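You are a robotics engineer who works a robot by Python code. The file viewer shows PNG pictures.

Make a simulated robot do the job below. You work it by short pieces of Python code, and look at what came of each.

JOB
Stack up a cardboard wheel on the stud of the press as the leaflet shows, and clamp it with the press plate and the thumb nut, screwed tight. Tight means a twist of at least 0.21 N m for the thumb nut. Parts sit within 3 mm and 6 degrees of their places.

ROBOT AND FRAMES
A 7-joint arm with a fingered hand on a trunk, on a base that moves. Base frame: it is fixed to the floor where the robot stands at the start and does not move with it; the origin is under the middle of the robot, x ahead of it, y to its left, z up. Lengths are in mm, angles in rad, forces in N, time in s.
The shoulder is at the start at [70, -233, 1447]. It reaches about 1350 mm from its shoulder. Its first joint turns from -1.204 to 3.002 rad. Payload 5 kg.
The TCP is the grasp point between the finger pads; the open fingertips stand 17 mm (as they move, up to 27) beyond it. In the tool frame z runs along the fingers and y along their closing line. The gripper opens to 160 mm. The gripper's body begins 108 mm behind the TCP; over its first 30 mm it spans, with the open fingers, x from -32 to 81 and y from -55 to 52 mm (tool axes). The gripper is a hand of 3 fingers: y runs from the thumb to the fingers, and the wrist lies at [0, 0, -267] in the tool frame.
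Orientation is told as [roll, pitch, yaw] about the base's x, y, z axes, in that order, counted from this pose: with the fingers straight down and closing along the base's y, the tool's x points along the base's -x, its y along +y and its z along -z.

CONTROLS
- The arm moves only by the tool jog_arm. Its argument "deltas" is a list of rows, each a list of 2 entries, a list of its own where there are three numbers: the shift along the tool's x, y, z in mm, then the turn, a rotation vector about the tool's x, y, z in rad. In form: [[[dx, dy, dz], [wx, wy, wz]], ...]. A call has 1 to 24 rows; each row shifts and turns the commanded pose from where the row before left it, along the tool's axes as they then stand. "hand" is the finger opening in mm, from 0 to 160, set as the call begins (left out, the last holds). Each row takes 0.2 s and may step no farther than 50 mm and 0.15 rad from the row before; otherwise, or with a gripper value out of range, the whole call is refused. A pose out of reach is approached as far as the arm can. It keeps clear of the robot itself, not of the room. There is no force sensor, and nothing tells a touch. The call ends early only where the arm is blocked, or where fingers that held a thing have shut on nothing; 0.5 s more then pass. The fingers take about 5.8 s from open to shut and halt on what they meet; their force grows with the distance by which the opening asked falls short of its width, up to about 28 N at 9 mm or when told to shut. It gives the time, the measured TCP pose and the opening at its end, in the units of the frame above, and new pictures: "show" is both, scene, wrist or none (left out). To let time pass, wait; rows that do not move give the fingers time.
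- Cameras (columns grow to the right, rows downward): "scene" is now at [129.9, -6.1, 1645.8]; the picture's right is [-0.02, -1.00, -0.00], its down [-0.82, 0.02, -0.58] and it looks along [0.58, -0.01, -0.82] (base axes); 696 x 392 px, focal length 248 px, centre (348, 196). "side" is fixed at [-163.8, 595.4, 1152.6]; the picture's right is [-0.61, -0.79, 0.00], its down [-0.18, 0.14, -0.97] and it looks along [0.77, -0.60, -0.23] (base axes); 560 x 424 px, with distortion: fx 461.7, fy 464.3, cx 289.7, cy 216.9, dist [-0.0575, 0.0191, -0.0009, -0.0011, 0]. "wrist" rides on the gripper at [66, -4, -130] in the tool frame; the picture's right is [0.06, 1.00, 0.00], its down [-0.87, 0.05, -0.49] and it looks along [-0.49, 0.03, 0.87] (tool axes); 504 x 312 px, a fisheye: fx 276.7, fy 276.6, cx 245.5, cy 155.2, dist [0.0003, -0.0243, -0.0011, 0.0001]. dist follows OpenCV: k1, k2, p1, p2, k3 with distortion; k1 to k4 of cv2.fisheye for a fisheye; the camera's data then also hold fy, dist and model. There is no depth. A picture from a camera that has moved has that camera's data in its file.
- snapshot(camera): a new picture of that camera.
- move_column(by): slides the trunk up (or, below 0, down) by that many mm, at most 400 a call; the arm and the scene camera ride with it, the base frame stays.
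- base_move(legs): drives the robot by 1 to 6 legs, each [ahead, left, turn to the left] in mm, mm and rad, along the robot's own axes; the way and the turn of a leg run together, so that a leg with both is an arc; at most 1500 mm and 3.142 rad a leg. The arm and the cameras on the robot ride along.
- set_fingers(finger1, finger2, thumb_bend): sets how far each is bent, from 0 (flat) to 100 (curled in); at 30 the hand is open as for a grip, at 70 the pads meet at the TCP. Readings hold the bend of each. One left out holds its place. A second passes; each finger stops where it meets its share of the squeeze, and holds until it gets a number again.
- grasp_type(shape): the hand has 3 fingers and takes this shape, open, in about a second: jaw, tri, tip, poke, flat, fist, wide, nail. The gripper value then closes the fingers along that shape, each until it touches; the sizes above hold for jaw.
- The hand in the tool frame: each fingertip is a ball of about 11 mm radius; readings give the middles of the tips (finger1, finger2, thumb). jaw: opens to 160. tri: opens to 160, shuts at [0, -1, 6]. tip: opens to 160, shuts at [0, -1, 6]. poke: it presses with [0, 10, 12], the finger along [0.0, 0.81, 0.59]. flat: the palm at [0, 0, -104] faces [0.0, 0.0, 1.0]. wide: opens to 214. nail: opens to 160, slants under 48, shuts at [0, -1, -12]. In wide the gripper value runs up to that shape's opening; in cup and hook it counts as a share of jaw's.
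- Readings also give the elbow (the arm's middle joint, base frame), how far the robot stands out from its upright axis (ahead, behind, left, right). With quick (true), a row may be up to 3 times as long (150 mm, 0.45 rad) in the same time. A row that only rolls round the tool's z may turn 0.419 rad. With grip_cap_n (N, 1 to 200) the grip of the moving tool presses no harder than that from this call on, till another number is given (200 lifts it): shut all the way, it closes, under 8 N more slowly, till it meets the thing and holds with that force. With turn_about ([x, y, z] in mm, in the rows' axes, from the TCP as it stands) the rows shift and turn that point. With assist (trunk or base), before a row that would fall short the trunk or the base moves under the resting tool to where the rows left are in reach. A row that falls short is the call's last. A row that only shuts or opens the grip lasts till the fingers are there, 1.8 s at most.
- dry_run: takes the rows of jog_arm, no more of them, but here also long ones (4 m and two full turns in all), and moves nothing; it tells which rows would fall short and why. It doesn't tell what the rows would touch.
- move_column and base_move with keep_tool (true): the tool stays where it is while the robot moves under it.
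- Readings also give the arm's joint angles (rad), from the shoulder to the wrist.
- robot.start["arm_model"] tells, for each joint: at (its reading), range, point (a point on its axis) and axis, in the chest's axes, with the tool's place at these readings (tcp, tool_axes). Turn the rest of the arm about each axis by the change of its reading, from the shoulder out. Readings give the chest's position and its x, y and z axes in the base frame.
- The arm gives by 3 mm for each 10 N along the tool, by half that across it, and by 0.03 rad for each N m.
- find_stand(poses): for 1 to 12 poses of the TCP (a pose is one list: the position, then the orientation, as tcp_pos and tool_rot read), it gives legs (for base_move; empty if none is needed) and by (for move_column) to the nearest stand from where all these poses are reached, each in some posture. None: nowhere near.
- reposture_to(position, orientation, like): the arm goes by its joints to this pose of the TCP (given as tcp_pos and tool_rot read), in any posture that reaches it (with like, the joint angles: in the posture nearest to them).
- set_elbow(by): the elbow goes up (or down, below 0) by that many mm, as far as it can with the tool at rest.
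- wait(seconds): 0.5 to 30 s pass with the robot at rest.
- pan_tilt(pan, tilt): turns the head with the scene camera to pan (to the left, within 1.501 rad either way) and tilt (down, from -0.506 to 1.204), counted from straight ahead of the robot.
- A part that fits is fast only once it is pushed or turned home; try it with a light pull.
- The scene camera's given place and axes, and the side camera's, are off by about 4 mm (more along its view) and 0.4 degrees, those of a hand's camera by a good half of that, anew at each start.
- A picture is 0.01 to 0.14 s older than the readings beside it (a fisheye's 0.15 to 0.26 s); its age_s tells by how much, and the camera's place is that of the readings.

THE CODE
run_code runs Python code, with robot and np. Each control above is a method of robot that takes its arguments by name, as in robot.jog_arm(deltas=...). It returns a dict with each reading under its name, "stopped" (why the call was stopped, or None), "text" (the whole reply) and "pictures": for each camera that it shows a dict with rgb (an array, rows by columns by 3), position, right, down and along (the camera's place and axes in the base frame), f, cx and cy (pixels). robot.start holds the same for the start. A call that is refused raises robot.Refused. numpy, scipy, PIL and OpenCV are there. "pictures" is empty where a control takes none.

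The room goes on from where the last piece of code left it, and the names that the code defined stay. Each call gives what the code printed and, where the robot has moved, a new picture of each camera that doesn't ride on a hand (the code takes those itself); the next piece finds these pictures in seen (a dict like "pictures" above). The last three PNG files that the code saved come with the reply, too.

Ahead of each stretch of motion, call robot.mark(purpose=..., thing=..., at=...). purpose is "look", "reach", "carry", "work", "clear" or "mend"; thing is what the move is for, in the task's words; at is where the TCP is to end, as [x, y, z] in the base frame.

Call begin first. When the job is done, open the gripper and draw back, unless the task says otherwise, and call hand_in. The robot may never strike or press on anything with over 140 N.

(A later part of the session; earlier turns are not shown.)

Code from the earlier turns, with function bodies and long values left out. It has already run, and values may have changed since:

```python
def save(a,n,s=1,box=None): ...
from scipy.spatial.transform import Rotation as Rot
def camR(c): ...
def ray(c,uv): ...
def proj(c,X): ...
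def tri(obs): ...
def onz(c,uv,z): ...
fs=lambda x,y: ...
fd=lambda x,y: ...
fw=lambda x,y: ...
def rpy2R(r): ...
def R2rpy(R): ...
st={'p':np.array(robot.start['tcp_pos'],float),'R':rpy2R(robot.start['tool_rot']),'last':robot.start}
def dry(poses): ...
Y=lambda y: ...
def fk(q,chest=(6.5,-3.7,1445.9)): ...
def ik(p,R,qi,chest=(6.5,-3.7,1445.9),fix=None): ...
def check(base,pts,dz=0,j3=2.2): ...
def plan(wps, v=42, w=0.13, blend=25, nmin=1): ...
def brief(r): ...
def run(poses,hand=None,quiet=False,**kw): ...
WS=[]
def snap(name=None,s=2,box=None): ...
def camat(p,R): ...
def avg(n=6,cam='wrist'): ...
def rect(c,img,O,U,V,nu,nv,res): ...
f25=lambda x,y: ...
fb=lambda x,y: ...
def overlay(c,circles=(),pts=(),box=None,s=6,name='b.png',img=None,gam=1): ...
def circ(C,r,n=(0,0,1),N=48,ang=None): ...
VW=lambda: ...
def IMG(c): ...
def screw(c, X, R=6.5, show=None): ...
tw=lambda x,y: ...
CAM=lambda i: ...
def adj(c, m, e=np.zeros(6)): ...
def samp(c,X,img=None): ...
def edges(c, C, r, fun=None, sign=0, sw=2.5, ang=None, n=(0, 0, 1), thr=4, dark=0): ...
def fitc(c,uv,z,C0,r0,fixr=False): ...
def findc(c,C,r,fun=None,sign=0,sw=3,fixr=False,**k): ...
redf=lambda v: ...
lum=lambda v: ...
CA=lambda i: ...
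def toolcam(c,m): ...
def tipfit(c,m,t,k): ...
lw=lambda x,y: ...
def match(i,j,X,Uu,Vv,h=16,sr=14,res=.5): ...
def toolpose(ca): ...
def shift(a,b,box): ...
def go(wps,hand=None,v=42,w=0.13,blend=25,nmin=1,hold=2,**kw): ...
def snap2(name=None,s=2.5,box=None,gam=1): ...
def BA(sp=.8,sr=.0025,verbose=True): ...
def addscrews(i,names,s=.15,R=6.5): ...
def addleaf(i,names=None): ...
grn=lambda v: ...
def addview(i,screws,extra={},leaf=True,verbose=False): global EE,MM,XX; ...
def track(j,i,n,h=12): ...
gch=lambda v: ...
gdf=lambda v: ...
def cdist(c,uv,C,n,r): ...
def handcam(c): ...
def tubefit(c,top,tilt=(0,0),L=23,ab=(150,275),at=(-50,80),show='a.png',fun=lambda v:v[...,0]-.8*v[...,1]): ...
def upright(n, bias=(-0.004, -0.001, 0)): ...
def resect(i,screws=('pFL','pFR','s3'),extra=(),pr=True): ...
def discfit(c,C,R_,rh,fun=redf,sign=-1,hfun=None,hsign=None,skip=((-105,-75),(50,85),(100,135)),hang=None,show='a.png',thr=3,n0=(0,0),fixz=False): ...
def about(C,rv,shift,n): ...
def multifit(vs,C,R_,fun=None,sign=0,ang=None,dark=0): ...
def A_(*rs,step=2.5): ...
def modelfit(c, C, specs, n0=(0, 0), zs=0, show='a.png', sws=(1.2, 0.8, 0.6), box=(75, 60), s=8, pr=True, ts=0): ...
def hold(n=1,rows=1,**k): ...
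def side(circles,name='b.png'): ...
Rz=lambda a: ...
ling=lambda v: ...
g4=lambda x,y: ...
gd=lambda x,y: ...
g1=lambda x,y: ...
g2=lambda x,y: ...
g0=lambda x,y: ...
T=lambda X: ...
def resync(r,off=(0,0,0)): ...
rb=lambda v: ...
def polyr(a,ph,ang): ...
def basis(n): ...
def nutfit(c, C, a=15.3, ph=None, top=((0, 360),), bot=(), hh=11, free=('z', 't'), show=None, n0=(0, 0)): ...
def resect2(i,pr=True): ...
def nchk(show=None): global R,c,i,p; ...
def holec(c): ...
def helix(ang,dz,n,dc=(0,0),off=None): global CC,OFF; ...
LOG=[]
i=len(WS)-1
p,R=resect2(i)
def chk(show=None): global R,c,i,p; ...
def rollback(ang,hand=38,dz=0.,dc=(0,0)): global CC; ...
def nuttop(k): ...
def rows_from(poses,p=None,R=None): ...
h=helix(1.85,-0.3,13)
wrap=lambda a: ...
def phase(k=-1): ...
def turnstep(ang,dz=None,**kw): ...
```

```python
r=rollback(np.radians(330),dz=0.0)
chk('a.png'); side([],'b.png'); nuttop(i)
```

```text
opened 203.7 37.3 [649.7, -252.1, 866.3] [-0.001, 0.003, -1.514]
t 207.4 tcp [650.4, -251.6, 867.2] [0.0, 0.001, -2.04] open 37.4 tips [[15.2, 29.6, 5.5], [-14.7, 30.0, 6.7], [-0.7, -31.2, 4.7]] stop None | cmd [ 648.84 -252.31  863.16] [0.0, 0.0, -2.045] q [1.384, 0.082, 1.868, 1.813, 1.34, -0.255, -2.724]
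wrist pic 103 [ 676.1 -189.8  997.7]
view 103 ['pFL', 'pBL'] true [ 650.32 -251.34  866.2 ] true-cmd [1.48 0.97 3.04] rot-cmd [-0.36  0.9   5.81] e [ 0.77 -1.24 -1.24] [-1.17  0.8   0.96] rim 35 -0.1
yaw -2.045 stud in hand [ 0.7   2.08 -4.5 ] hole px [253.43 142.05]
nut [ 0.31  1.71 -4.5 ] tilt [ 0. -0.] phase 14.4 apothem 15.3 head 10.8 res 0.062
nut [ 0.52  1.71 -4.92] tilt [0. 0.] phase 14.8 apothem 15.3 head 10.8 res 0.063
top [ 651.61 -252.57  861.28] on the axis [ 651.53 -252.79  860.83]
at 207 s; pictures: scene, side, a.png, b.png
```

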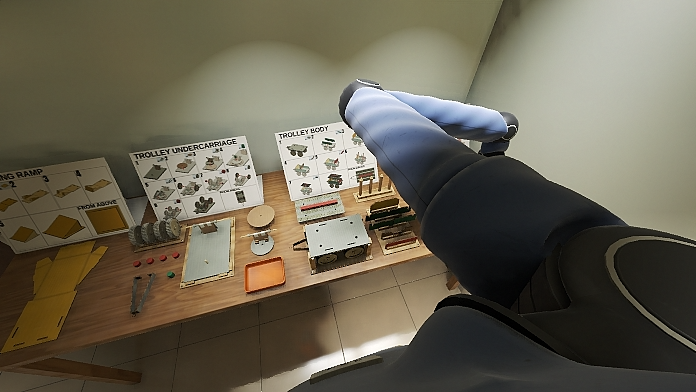

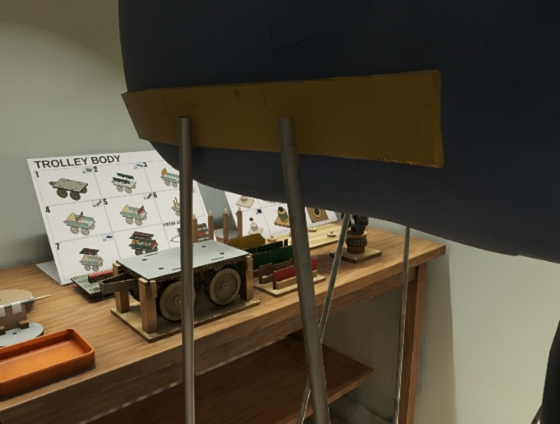

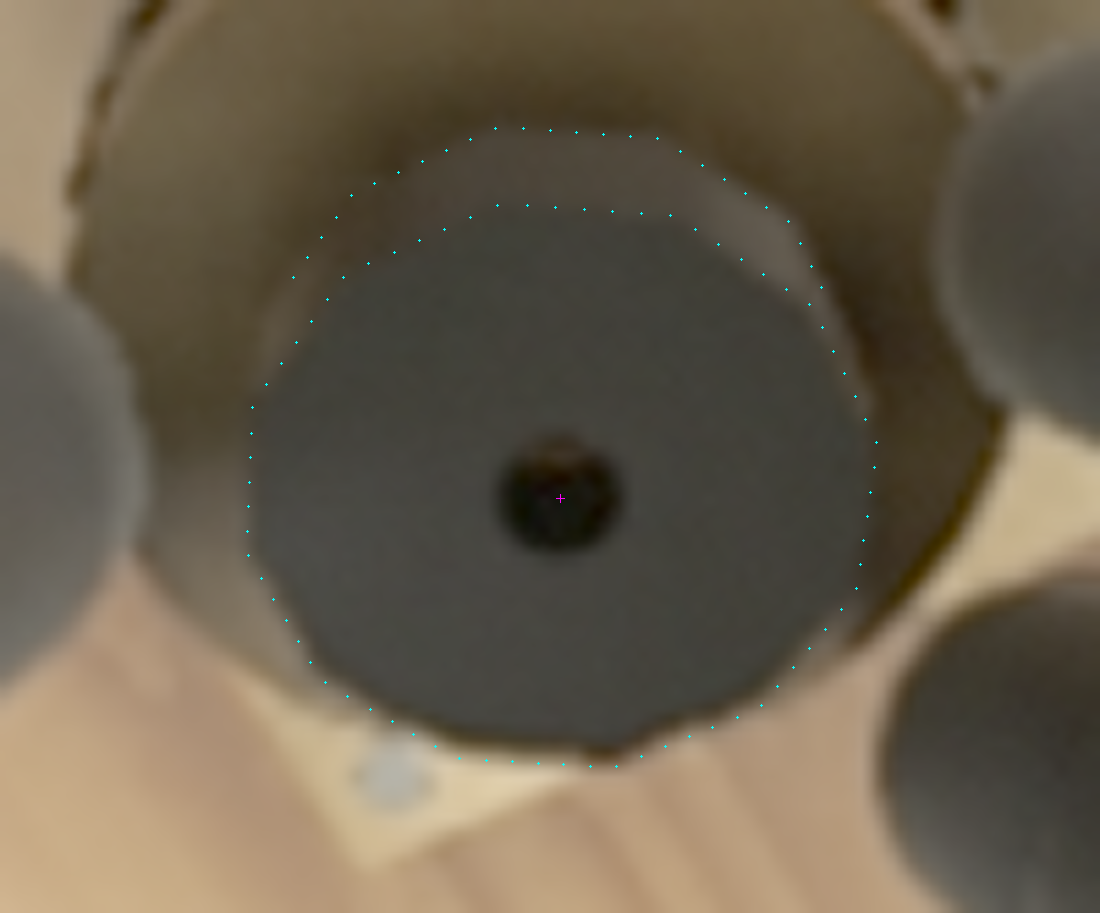

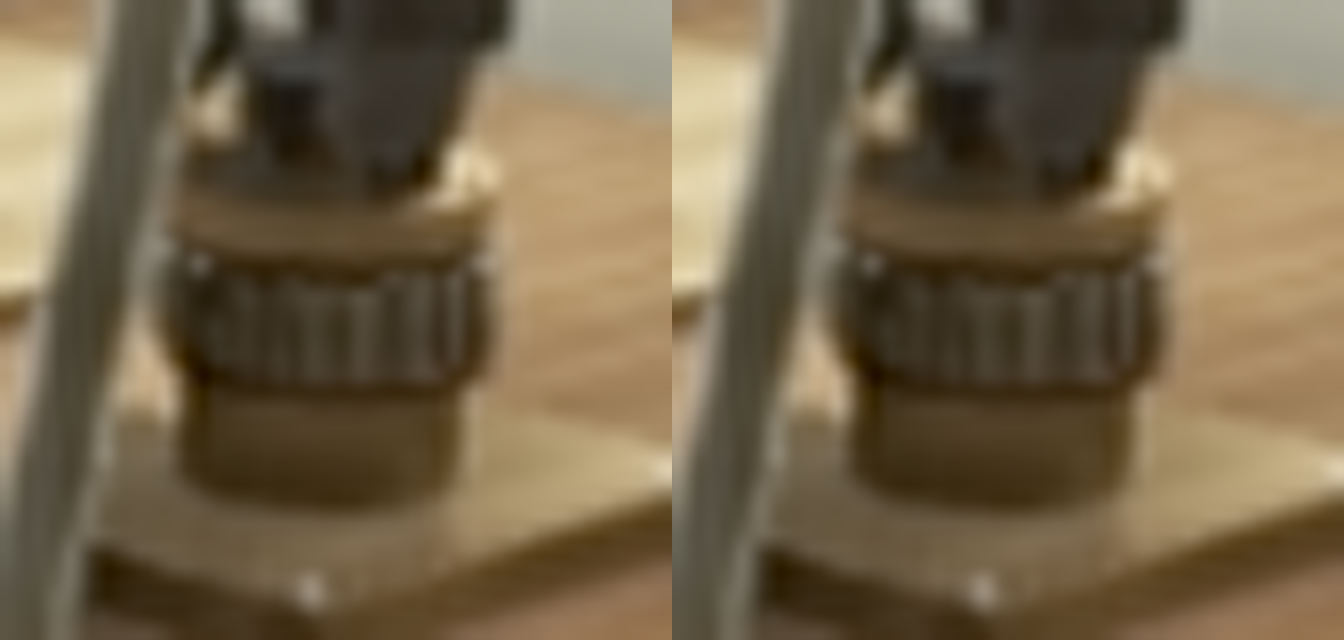

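```python
h=helix(0,-0.2,1,dc=(-0.5,0))
r=run(h*5,hand=0,grip_cap_n=11)
chk()
for a in (1.3,1.3,1.3,1.86):
    dph,lag,r=turnstep(a)
    if abs(dph)>3.5 or lag>7 or r['stopped']: break
side([],'b.png')
```

```text
t 209.4 tcp [648.0, -252.1, 866.1] [-0.003, 0.002, -2.043] open 19.4 tips [[14.9, 21.1, 6.1], [-15.0, 20.1, 6.3], [0.4, -22.4, 5.6]] stop None | cmd [ 648.34 -252.31  862.96] [0.0, 0.0, -2.045] q [1.405, 0.091, 1.894, 1.815, 1.309, -0.239, -2.73]
wrist pic 104 [ 674.5 -190.8  997.1]
view 104 ['pFL', 'pBL'] true [ 649.3  -251.46  865.48] true-cmd [0.96 0.85 2.52] rot-cmd [1.08 2.24 1.95] e [ 1.76 -0.65 -1.32] [-1.07  0.54  0.25] rim 40 -0.09
yaw -2.045 stud in hand [ 0.12  2.94 -4.49] hole px [255.19 142.11]
nut [ 0.25  2.59 -4.5 ] tilt [-0. -0.] phase 15.6 apothem 15.3 head 10.8 res 0.055
t 211.8 tcp [650.9, -249.4, 866.6] [-0.001, -0.002, 2.942] open 19.0 tips [[14.9, 21.1, 6.1], [-14.9, 20.8, 6.7], [0.4, -22.4, 5.6]] stop None | cmd [ 651.02 -250.62  862.76] [0.0, 0.0, 2.938] q [1.552, 0.147, 2.044, 1.836, 1.119, -0.145, -1.485]
wrist pic 105 [ 715.9 -258.4  996.4]
view 105 ['pBL', 'pBR', 'tFL'] true [ 652.25 -250.35  865.61] true-cmd [1.23 0.27 2.85] rot-cmd [ 1.22 -1.35  1.73] e [ 1.27 -1.74 -0.41] [-0.42 -0.48 -2.01] rim 19 -0.16
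yaw -3.345 stud in hand [-0.11  2.58 -4.5 ] hole px [255.45 141.58]
nut [ 0.19  2.99 -4.5 ] tilt [-0.  0.] phase 16.4 apothem 15.3 head 10.8 res 0.054
>>> slip 0.9 lag 3.7 1.7
t 214.1 tcp [653.0, -251.1, 865.8] [0.001, -0.003, 1.643] open 19.6 tips [[14.9, 21.1, 6.1], [-15.7, 20.3, 6.0], [0.4, -22.4, 5.6]] stop None | cmd [ 653.37 -252.76  862.55] [0.0, 0.0, 1.638] q [1.676, 0.232, 2.185, 1.838, 0.929, -0.065, -0.246]
wrist pic 106 [ 662.9 -316.3  996.3]
view 106 ['pFR', 'pBR'] true [ 654.34 -252.76  865.  ] true-cmd [ 0.97 -0.    2.45] rot-cmd [ 1.28 -0.9   2.04] e [-0.52 -1.92 -1.08] [-2.71 -0.29  0.37] rim 33 0.06
yaw -4.645 stud in hand [ 0.03  2.5  -4.5 ] hole px [255.65 142.07]
nut [ 0.29  2.83 -4.5 ] tilt [-0.  0.] phase 17.0 apothem 15.3 head 10.8 res 0.063
>>> slip 0.6 lag 4.7 2.0
t 216.7 tcp [651.3, -254.7, 865.8] [0.001, 0.002, 0.338] open 18.8 tips [[14.9, 21.1, 6.1], [-15.0, 19.8, 6.9], [0.4, -22.4, 5.6]] stop None | cmd [ 651.94 -255.58  862.34] [0.0, 0.0, 0.338] q [1.819, 0.347, 2.33, 1.855, 0.7, 0.014, 0.96]
wrist pic 107 [ 591.4 -280.1  997.8]
view 107 ['pFL', 'pFR', 's3'] true [ 652.36 -255.91  865.72] true-cmd [ 0.42 -0.33  3.38] rot-cmd [ 1.82  2.46 -0.15] e [ 0.49 -1.24 -1.68] [ 1.24  2.13 -0.42] rim 38 0.09
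yaw -5.945 stud in hand [ 0.53  3.   -4.51] hole px [256.22 141.9 ]
nut [ 0.18  3.05 -4.5 ] tilt [-0. -0.] phase 16.0 apothem 15.3 head 10.8 res 0.063
>>> slip -1.0 lag -0.3 -0.1
t 220.0 tcp [648.7, -252.1, 864.9] [-0.004, 0.006, -1.519] open 19.3 tips [[14.9, 21.1, 6.1], [-15.3, 19.2, 5.9], [0.4, -22.4, 5.6]] stop None | cmd [ 648.21 -253.66  862.05] [0.0, 0.0, -1.522] q [1.922, 0.443, 2.433, 1.873, 0.524, 0.054, 2.737]
wrist pic 108 [ 641.6 -186.7  995. ]
view 108 ['pFL', 'pBL'] true [ 648.65 -253.12  864.56] true-cmd [0.44 0.54 2.51] rot-cmd [ 4.59  2.89 -0.77] e [ 0.66 -1.56  0.17] [ 1.63 -1.75 -1.69] rim 22 0.15
yaw -7.805 stud in hand [-0.05  3.22 -4.49] hole px [255.11 142.14]
nut [ 0.28  2.61 -4.5 ] tilt [-0. -0.] phase 19.0 apothem 15.3 head 10.8 res 0.073
>>> slip 3.0 lag 2.7 -0.8
at 220 s; pictures: scene, side, a.png, b.png
```

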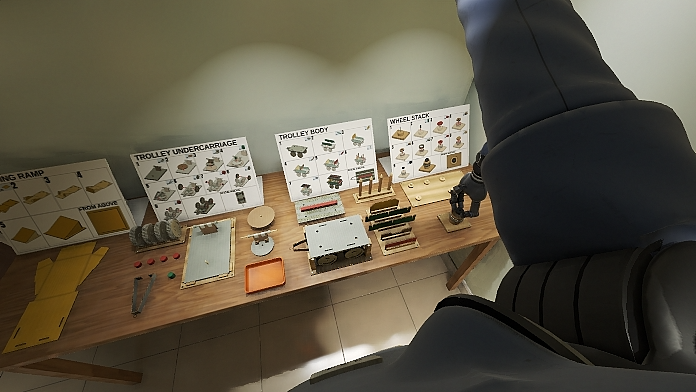

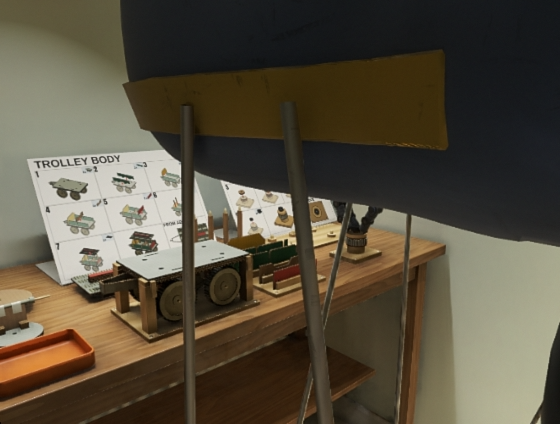

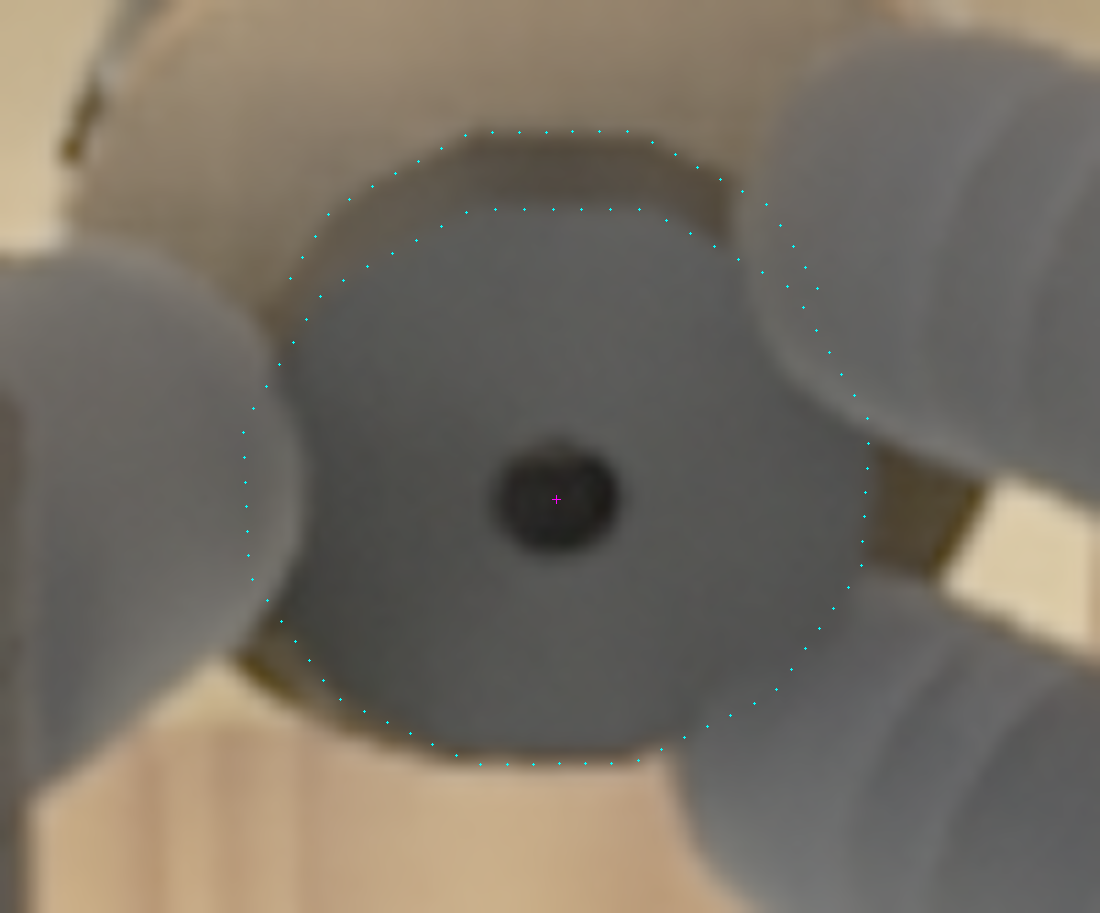

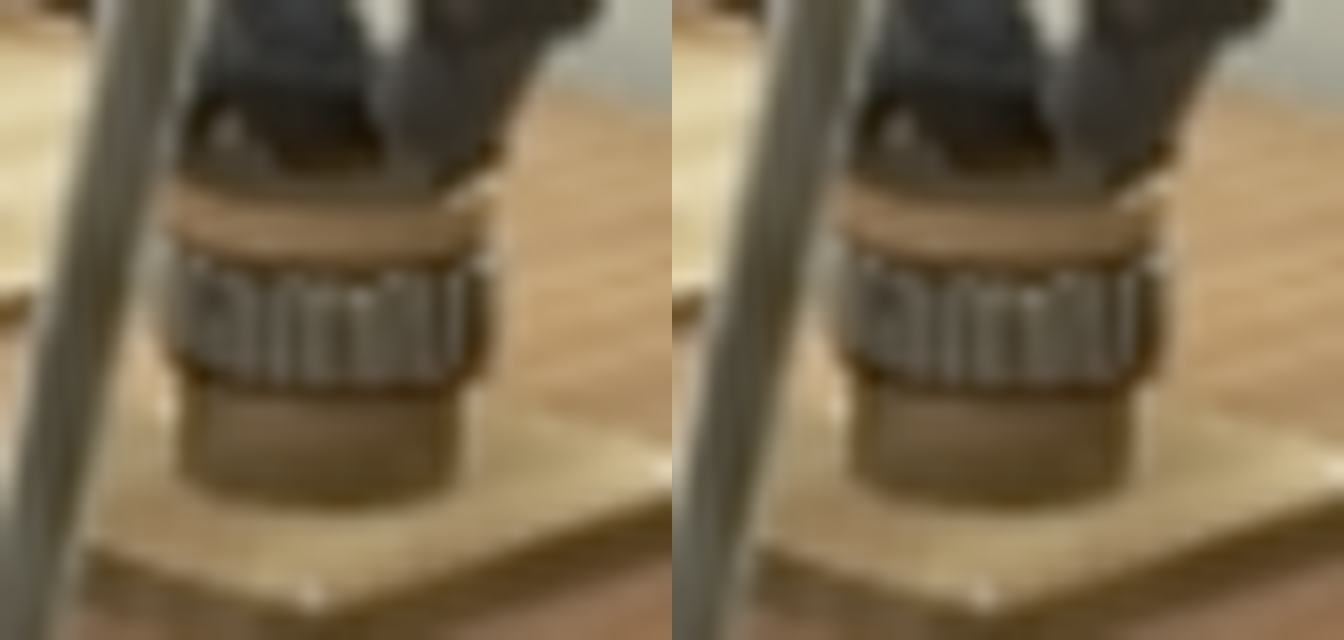

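```python
r=rollback(np.radians(330),dz=0.3)
chk('a.png'); side([],'b.png'); nuttop(i)
```

```text
opened 221.2 36.8 [648.4, -252.2, 865.0] [-0.004, 0.006, -1.519]
t 224.9 tcp [648.1, -252.0, 866.3] [-0.001, 0.0, -2.04] open 36.5 tips [[15.1, 29.6, 7.2], [-15.0, 29.7, 5.0], [0.1, -30.9, 5.6]] stop None | cmd [ 648.34 -252.31  862.35] [0.0, 0.0, -2.045] q [1.379, 0.082, 1.878, 1.81, 1.326, -0.26, -2.717]
wrist pic 109 [ 674.1 -190.   996.4]
view 109 ['pFL', 'pBL'] true [ 648.91 -251.24  865.62] true-cmd [0.56 1.07 3.27] rot-cmd [-2.    2.63  5.11] e [ 1.65 -0.76 -0.67] [-1.18  0.69  1.83] rim 38 -0.08
yaw -2.045 stud in hand [ 0.14  3.38 -4.5 ] hole px [256.02 141.23]
nut [-0.18  3.1  -4.5 ] tilt [ 0. -0.] phase 18.0 apothem 15.3 head 10.8 res 0.044
nut [-0.36  3.09 -4.14] tilt [ 0. -0.] phase 18.4 apothem 15.3 head 10.8 res 0.062
top [ 651.82 -252.32  861.48] on the axis [ 651.65 -252.83  860.42]
at 225 s; pictures: scene, side, a.png, b.png
```

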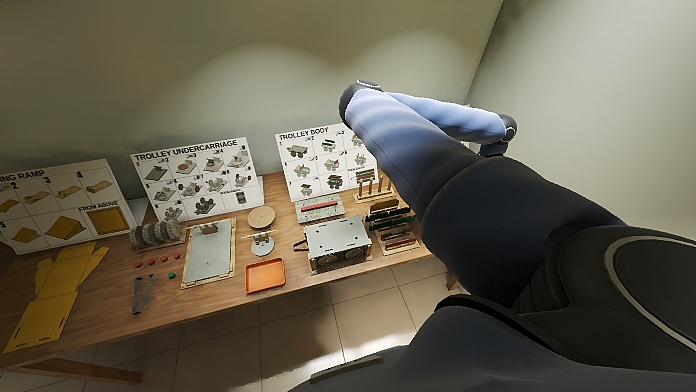

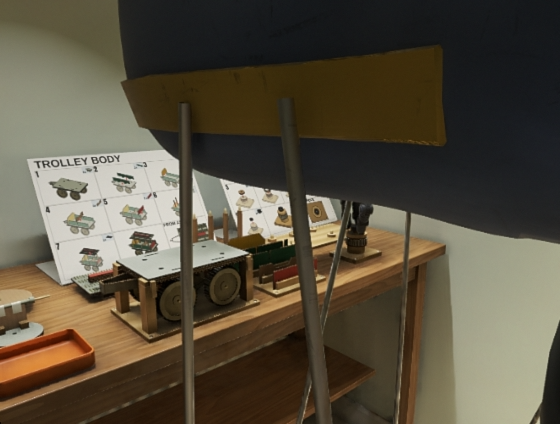

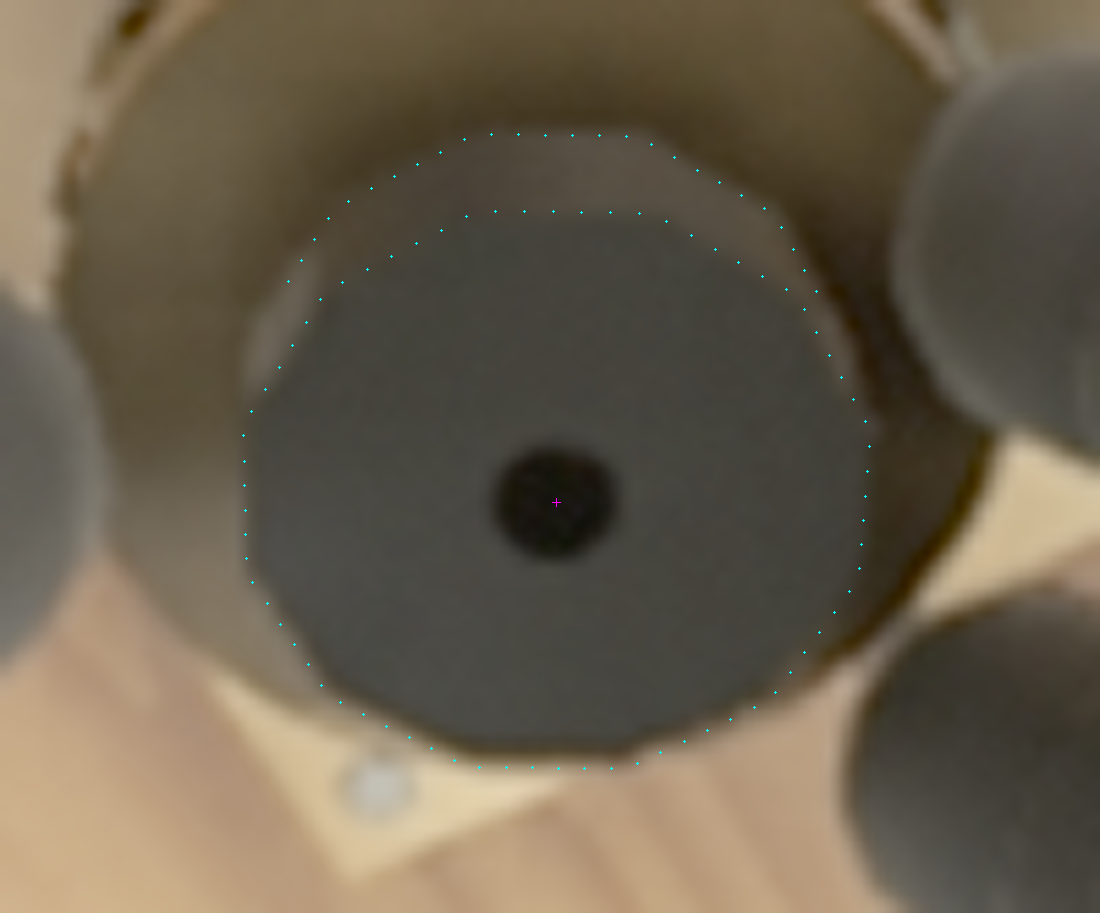

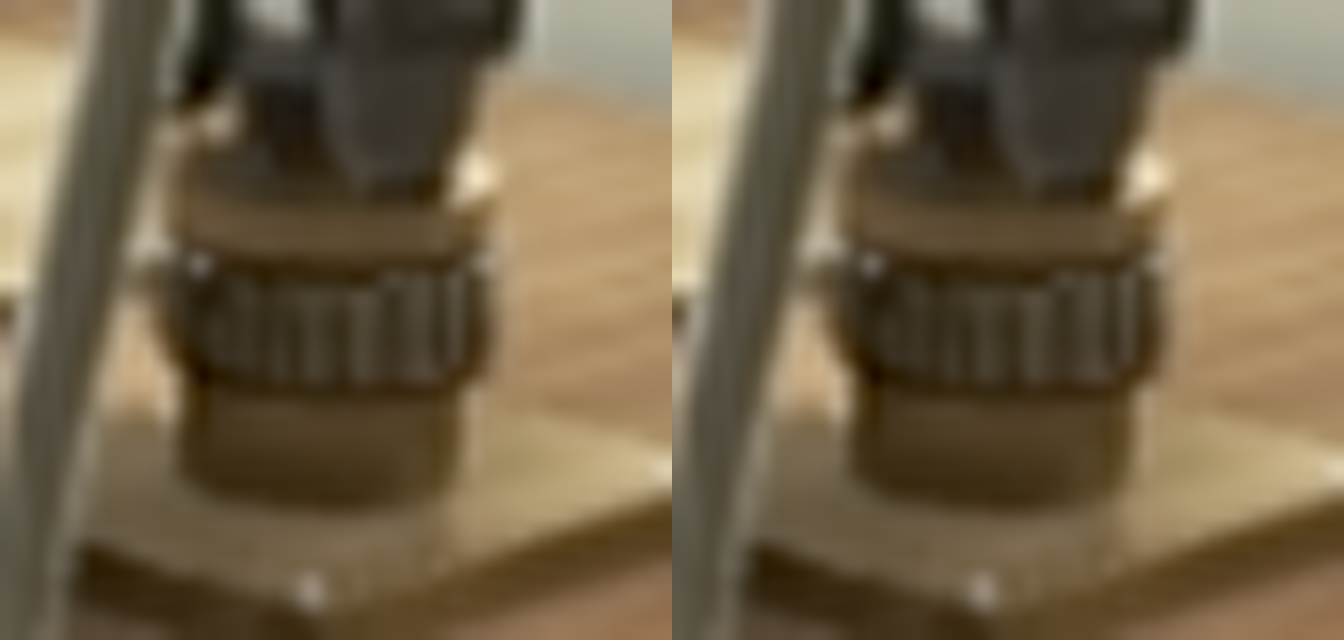

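```python
h=helix(0,0,1)
r=run(h,hand=0,grip_cap_n=11)
chk()
for a in (0.8,1.3,1.8,1.86):
    dph,lag,r=turnstep(a)
    if abs(dph)>3.5 or lag>7 or r['stopped']: break
side([],'b.png')
```

```text
t 226.2 tcp [647.5, -250.1, 866.4] [0.001, -0.001, -2.044] open 22.5 tips [[14.8, 21.9, 6.2], [-15.0, 22.6, 6.4], [-0.6, -22.8, 4.8]] stop None | cmd [ 648.34 -252.31  862.35] [0.0, 0.0, -2.045] q [1.377, 0.082, 1.88, 1.808, 1.326, -0.26, -2.714]
wrist pic 110 [ 673.9 -189.6  995.9]
view 110 ['pFL', 'pBL'] true [ 648.87 -251.34  864.78] true-cmd [0.53 0.97 2.43] rot-cmd [-1.56  1.51  1.42] e [ 1.89 -1.41 -0.96] [-1.22  0.56  0.94] rim 41 -0.03
yaw -2.045 stud in hand [ 0.02  3.36 -4.5 ] hole px [255.86 141.45]
nut [ 0.02  3.   -4.5 ] tilt [-0. -0.] phase 18.6 apothem 15.3 head 10.8 res 0.048
t 227.9 tcp [649.4, -248.6, 865.5] [-0.005, -0.001, -2.843] open 21.4 tips [[15.2, 21.1, 5.8], [-15.0, 22.6, 6.4], [-0.6, -22.8, 4.8]] stop None | cmd [ 649.75 -250.83  862.22] [0.0, 0.0, -2.845] q [1.497, 0.129, 2.004, 1.822, 1.178, -0.176, -1.96]
wrist pic 111 [ 710.9 -226.8  996.5]
view 111 ['pBL', 'pBR', 'tFR'] true [ 651.17 -250.02  865.3 ] true-cmd [1.42 0.81 3.08] rot-cmd [6.48 5.95 3.72] e [ 2.74 -1.2  -1.13] [-1.05  2.44  1.21] rim 37 -0.26
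yaw -2.845 stud in hand [ 0.18  2.99 -4.48] hole px [256.43 141.17]
nut [ 0.08  3.2  -4.5 ] tilt [-0. -0.] phase 19.6 apothem 15.3 head 10.8 res 0.041
>>> slip 1.0 lag 2.3 3.7
t 230.2 tcp [652.5, -249.4, 865.4] [-0.001, -0.005, 2.138] open 21.1 tips [[15.2, 21.1, 5.8], [-15.0, 22.6, 6.4], [-0.6, -22.8, 4.8]] stop None | cmd [ 652.82 -251.58  862.01] [0.0, 0.0, 2.138] q [1.625, 0.201, 2.143, 1.831, 0.991, -0.094, -0.716]
wrist pic 112 [ 691.6 -304.   995.5]
view 112 ['pFR', 'pBR'] true [ 654.15 -251.87  864.95] true-cmd [ 1.33 -0.29  2.93] rot-cmd [2.93 0.4  0.52] e [ 0.96 -1.71 -0.42] [-0.89 -0.7  -0.13] rim 33 0.1
yaw -4.145 stud in hand [ 0.35  2.5  -4.5 ] hole px [256.   141.56]
nut [ 0.12  3.05 -4.5 ] tilt [-0. -0.] phase 22.0 apothem 15.3 head 10.8 res 0.049
>>> slip 2.5 lag 0.1 0.5
t 233.5 tcp [651.3, -255.6, 864.5] [-0.001, -0.005, 0.346] open 20.6 tips [[14.8, 20.0, 6.1], [-15.0, 22.6, 6.4], [0.1, -21.4, 4.7]] stop None | cmd [ 651.94 -255.58  861.73] [0.0, 0.0, 0.338] q [1.829, 0.363, 2.347, 1.857, 0.677, 0.01, 0.941]
wrist pic 113 [ 590.3 -281.5  995.4]
view 113 ['pFL', 'pFR', 's3'] true [ 651.56 -256.41  865.08] true-cmd [-0.38 -0.83  3.35] rot-cmd [ 3.3  -3.44  6.64] e [ 0.19 -0.92 -0.32] [1.59 1.83 1.64] rim 38 0.06
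yaw -5.945 stud in hand [ 1.44  3.2  -4.51] hole px [256.38 142.94]
nut [ 0.93  3.27 -4.5 ] tilt [-0. -0.] phase 29.7 apothem 15.3 head 10.8 res 0.072
>>> slip 7.6 lag 8.1 6.6
at 234 s; pictures: scene, side, a.png, b.png
```

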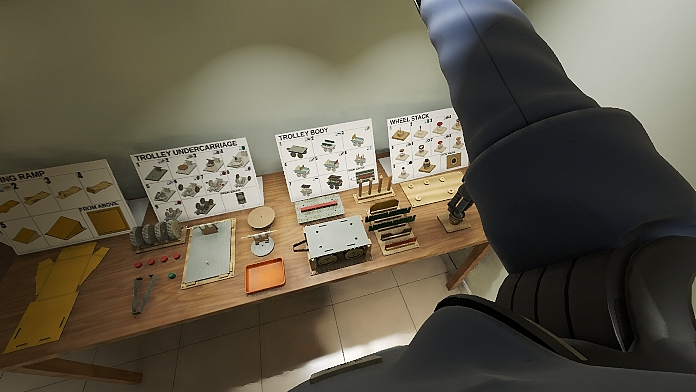

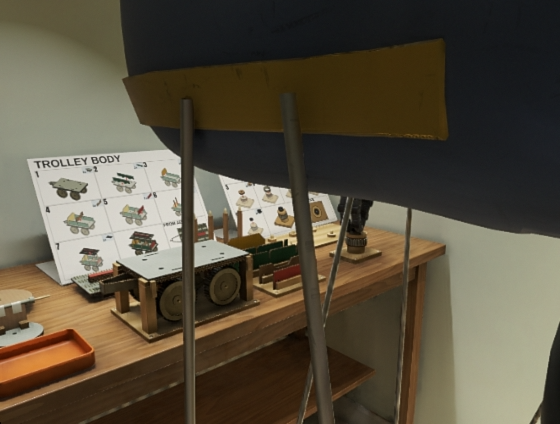

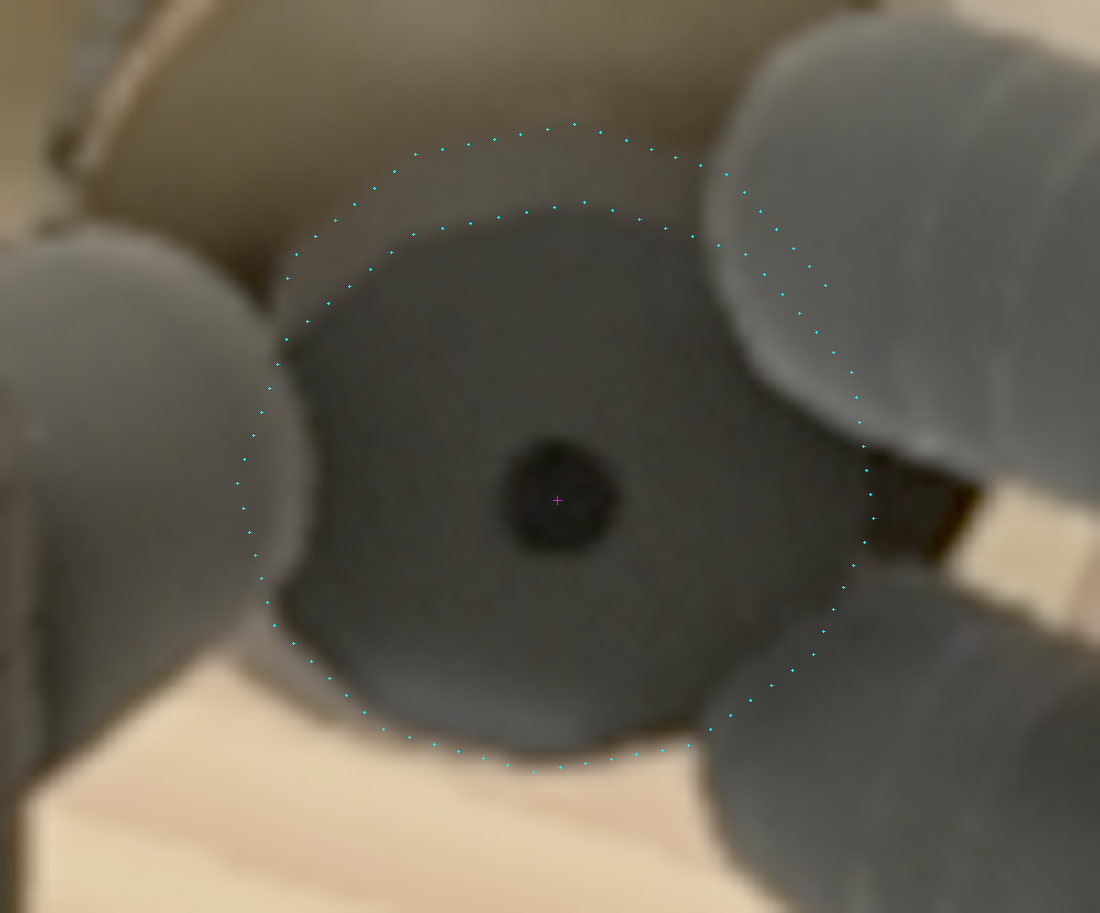

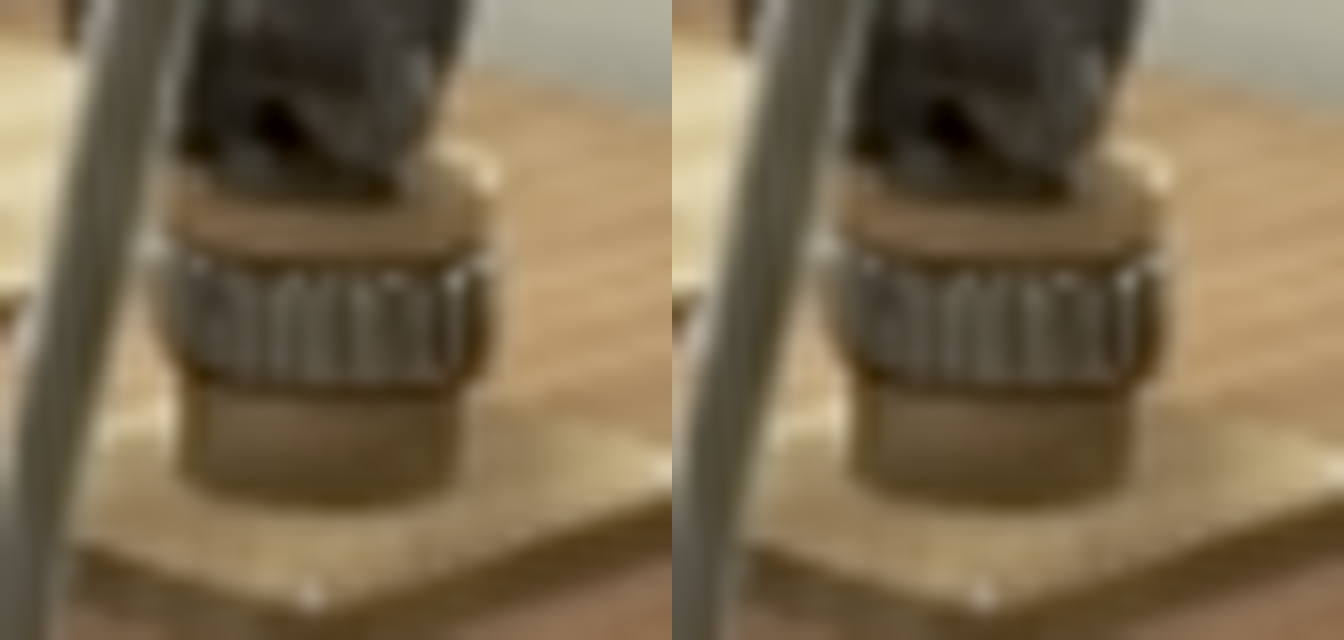

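```python
box=(190,55,330,175)
ims=[255*(WS[k]['avg'][box[1]:box[3],box[0]:box[2]]/255)**.55 for k in (107,113)]
save(np.hstack(ims),'a.png',5)
save(255*(WS[113]['avg']/255)**.7,'c.png',2.2)
print(st['last']['text'])
```

```text
time: 233.5
tcp_pos: [651.3, -255.6, 864.5]
tool_rot: [-0.001, -0.005, 0.346]
opening: 20.6
shape: tip
bend: [66.0, 64.0, 65.0]
fingertips: [[14.8, 20.0, 6.1], [-15.0, 22.6, 6.4], [0.1, -21.4, 4.7]]
joint angles: [1.829, 0.363, 2.347, 1.857, 0.677, 0.01, 0.941]
elbow: [673.8, 16.9, 1563.8]
joints allow a turn about the tool's z of: [2.094, -4.189]
trunk travel left (down, up): [-844.0, 96.0]
robot x, y, heading: [-3.5, 304.4, 0.269]
stands out: [676.0, 280.0, 280.0, 789.0]
chest position: [5.4, 297.1, 1454.9]
chest axes: [[0.9636, 0.2675, -0.0041], [-0.2675, 0.9636, 0.0052], [0.0053, -0.0039, 1.0]]
head pan, tilt: [-0.449, 0.852]
at 234 s; pictures: a.png, c.png
```

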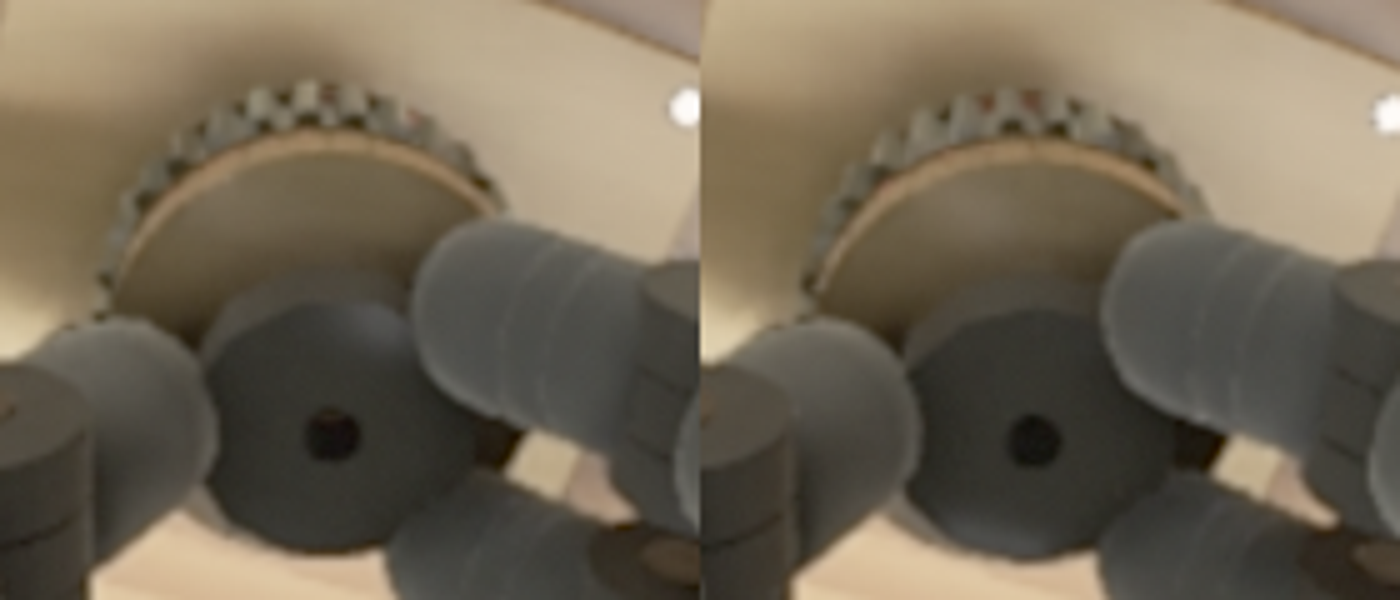

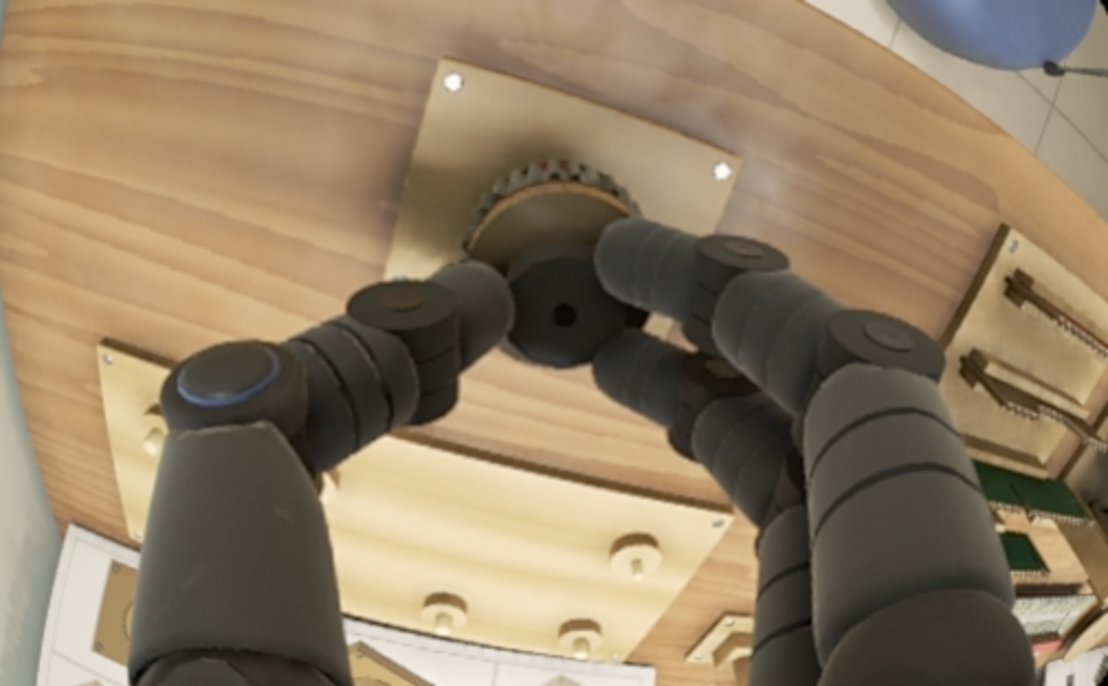

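```python
h0=[(st['p'].copy(),st['R'])]*2
h=helix(0.14,0,1)
r=run(h0+h+[h[-1]]*2,hand=0,grip_cap_n=18); chk('a.png')
print('slip',(phase()-phase(-2)+15)%30-15,'lag',wrap(r['tool_rot'][2]-st['yaw'])*1000); side([],'b.png')
```

```text
t 234.6 tcp [650.8, -255.6, 864.1] [-0.001, 0.002, 0.205] open 20.7 tips [[14.8, 19.6, 6.7], [-14.8, 21.1, 6.0], [-0.9, -20.3, 3.9]] stop None | cmd [ 651.6  -255.72  861.73] [0.0, 0.0, 0.198] q [1.829, 0.363, 2.351, 1.855, 0.67, 0.016, 1.08]
wrist pic 114 [ 587.9 -271.5  994.3]
view 114 ['pFL', 'pFR', 's3'] true [ 651.21 -256.29  864.35] true-cmd [-0.38 -0.57  2.62] rot-cmd [ 0.84  2.73 13.11] e [ 0.2  -2.18  0.5 ] [1.86 1.75 4.83] rim 34 0.01
yaw -6.085 stud in hand [ 1.34  3.17 -4.5 ] hole px [256.3  143.47]
nut [ 1.18  3.27 -4.5 ] tilt [-0. -0.] phase 1.2 apothem 15.3 head 10.8 res 0.064
slip 1.5207220966581758 lag 7.067342093563411
at 235 s; pictures: scene, side, a.png, b.png
```

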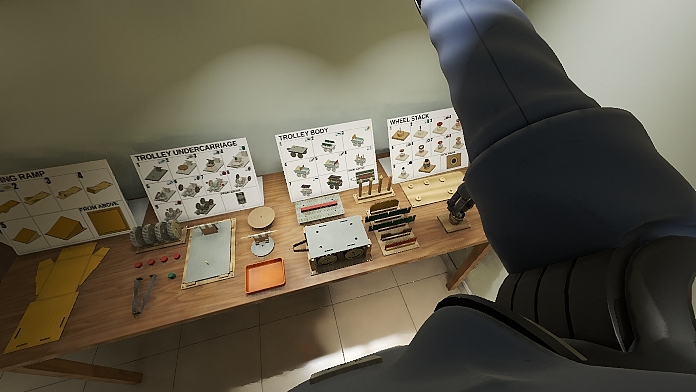

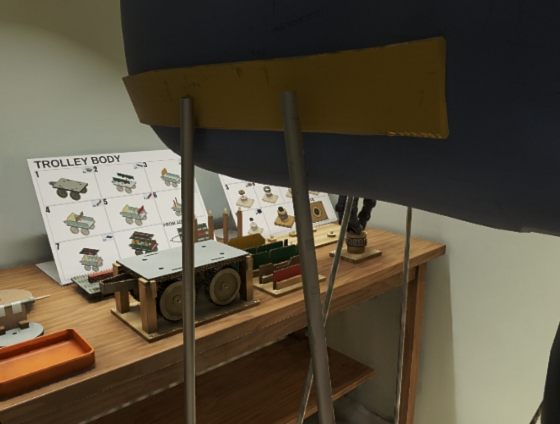

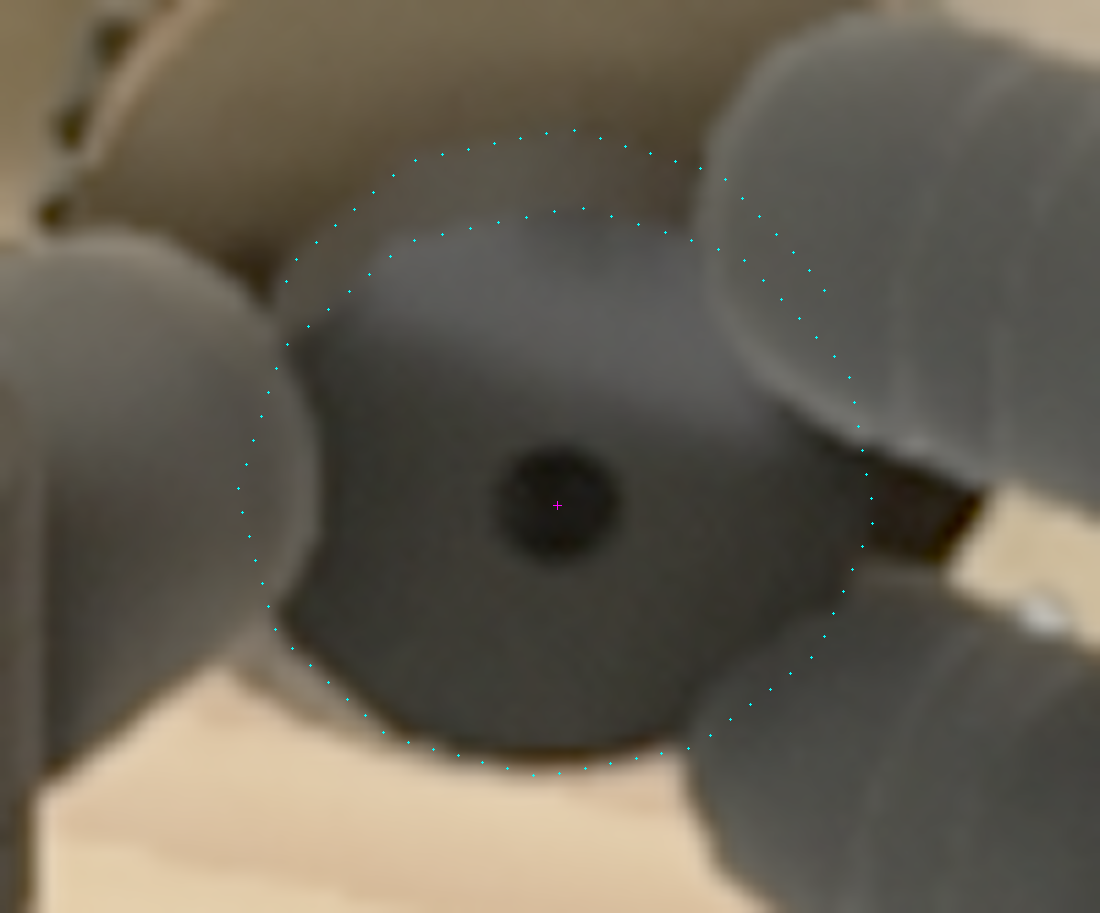

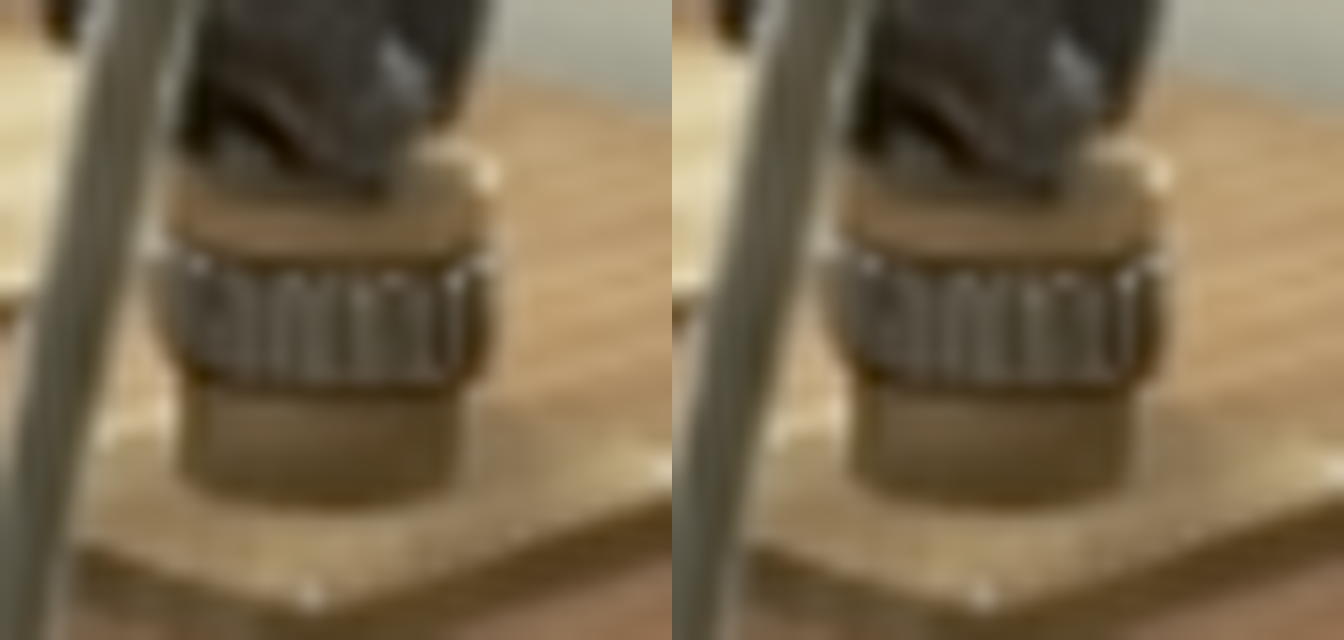

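```python
h=helix(0.2,0,2)
r=run(h+[h[-1]]*2); chk('a.png')
print('slip',(phase()-phase(-2)+15)%30-15,'lag',wrap(r['tool_rot'][2]-st['yaw'])*1000); side([],'b.png')
```

```text
t 235.5 tcp [649.4, -256.3, 865.2] [-0.001, 0.0, 0.004] open 20.9 tips [[14.7, 18.1, 5.3], [-14.8, 21.1, 6.0], [-0.9, -20.3, 3.9]] stop None | cmd [ 651.09 -255.83  861.73] [0.0, 0.0, -0.002] q [1.836, 0.365, 2.353, 1.859, 0.663, 0.016, 1.276]
wrist pic 115 [ 584.  -260.4  994.6]
view 115 ['pFL', 'pFR', 's3'] true [ 650.5  -256.03  864.34] true-cmd [-0.59 -0.2   2.61] rot-cmd [-1.41  2.27 13.6 ] e [1.16 0.2  0.18] [2.19 0.7  6.63] rim 36 0.07
yaw -6.285 stud in hand [ 1.4   3.12 -4.49] hole px [256.15 143.43]
nut [ 1.16  3.18 -4.5 ] tilt [-0. -0.] phase 3.7 apothem 15.3 head 10.8 res 0.059
slip 2.5436273222429655 lag 6.067342093562189
at 236 s; pictures: scene, side, a.png, b.png
```

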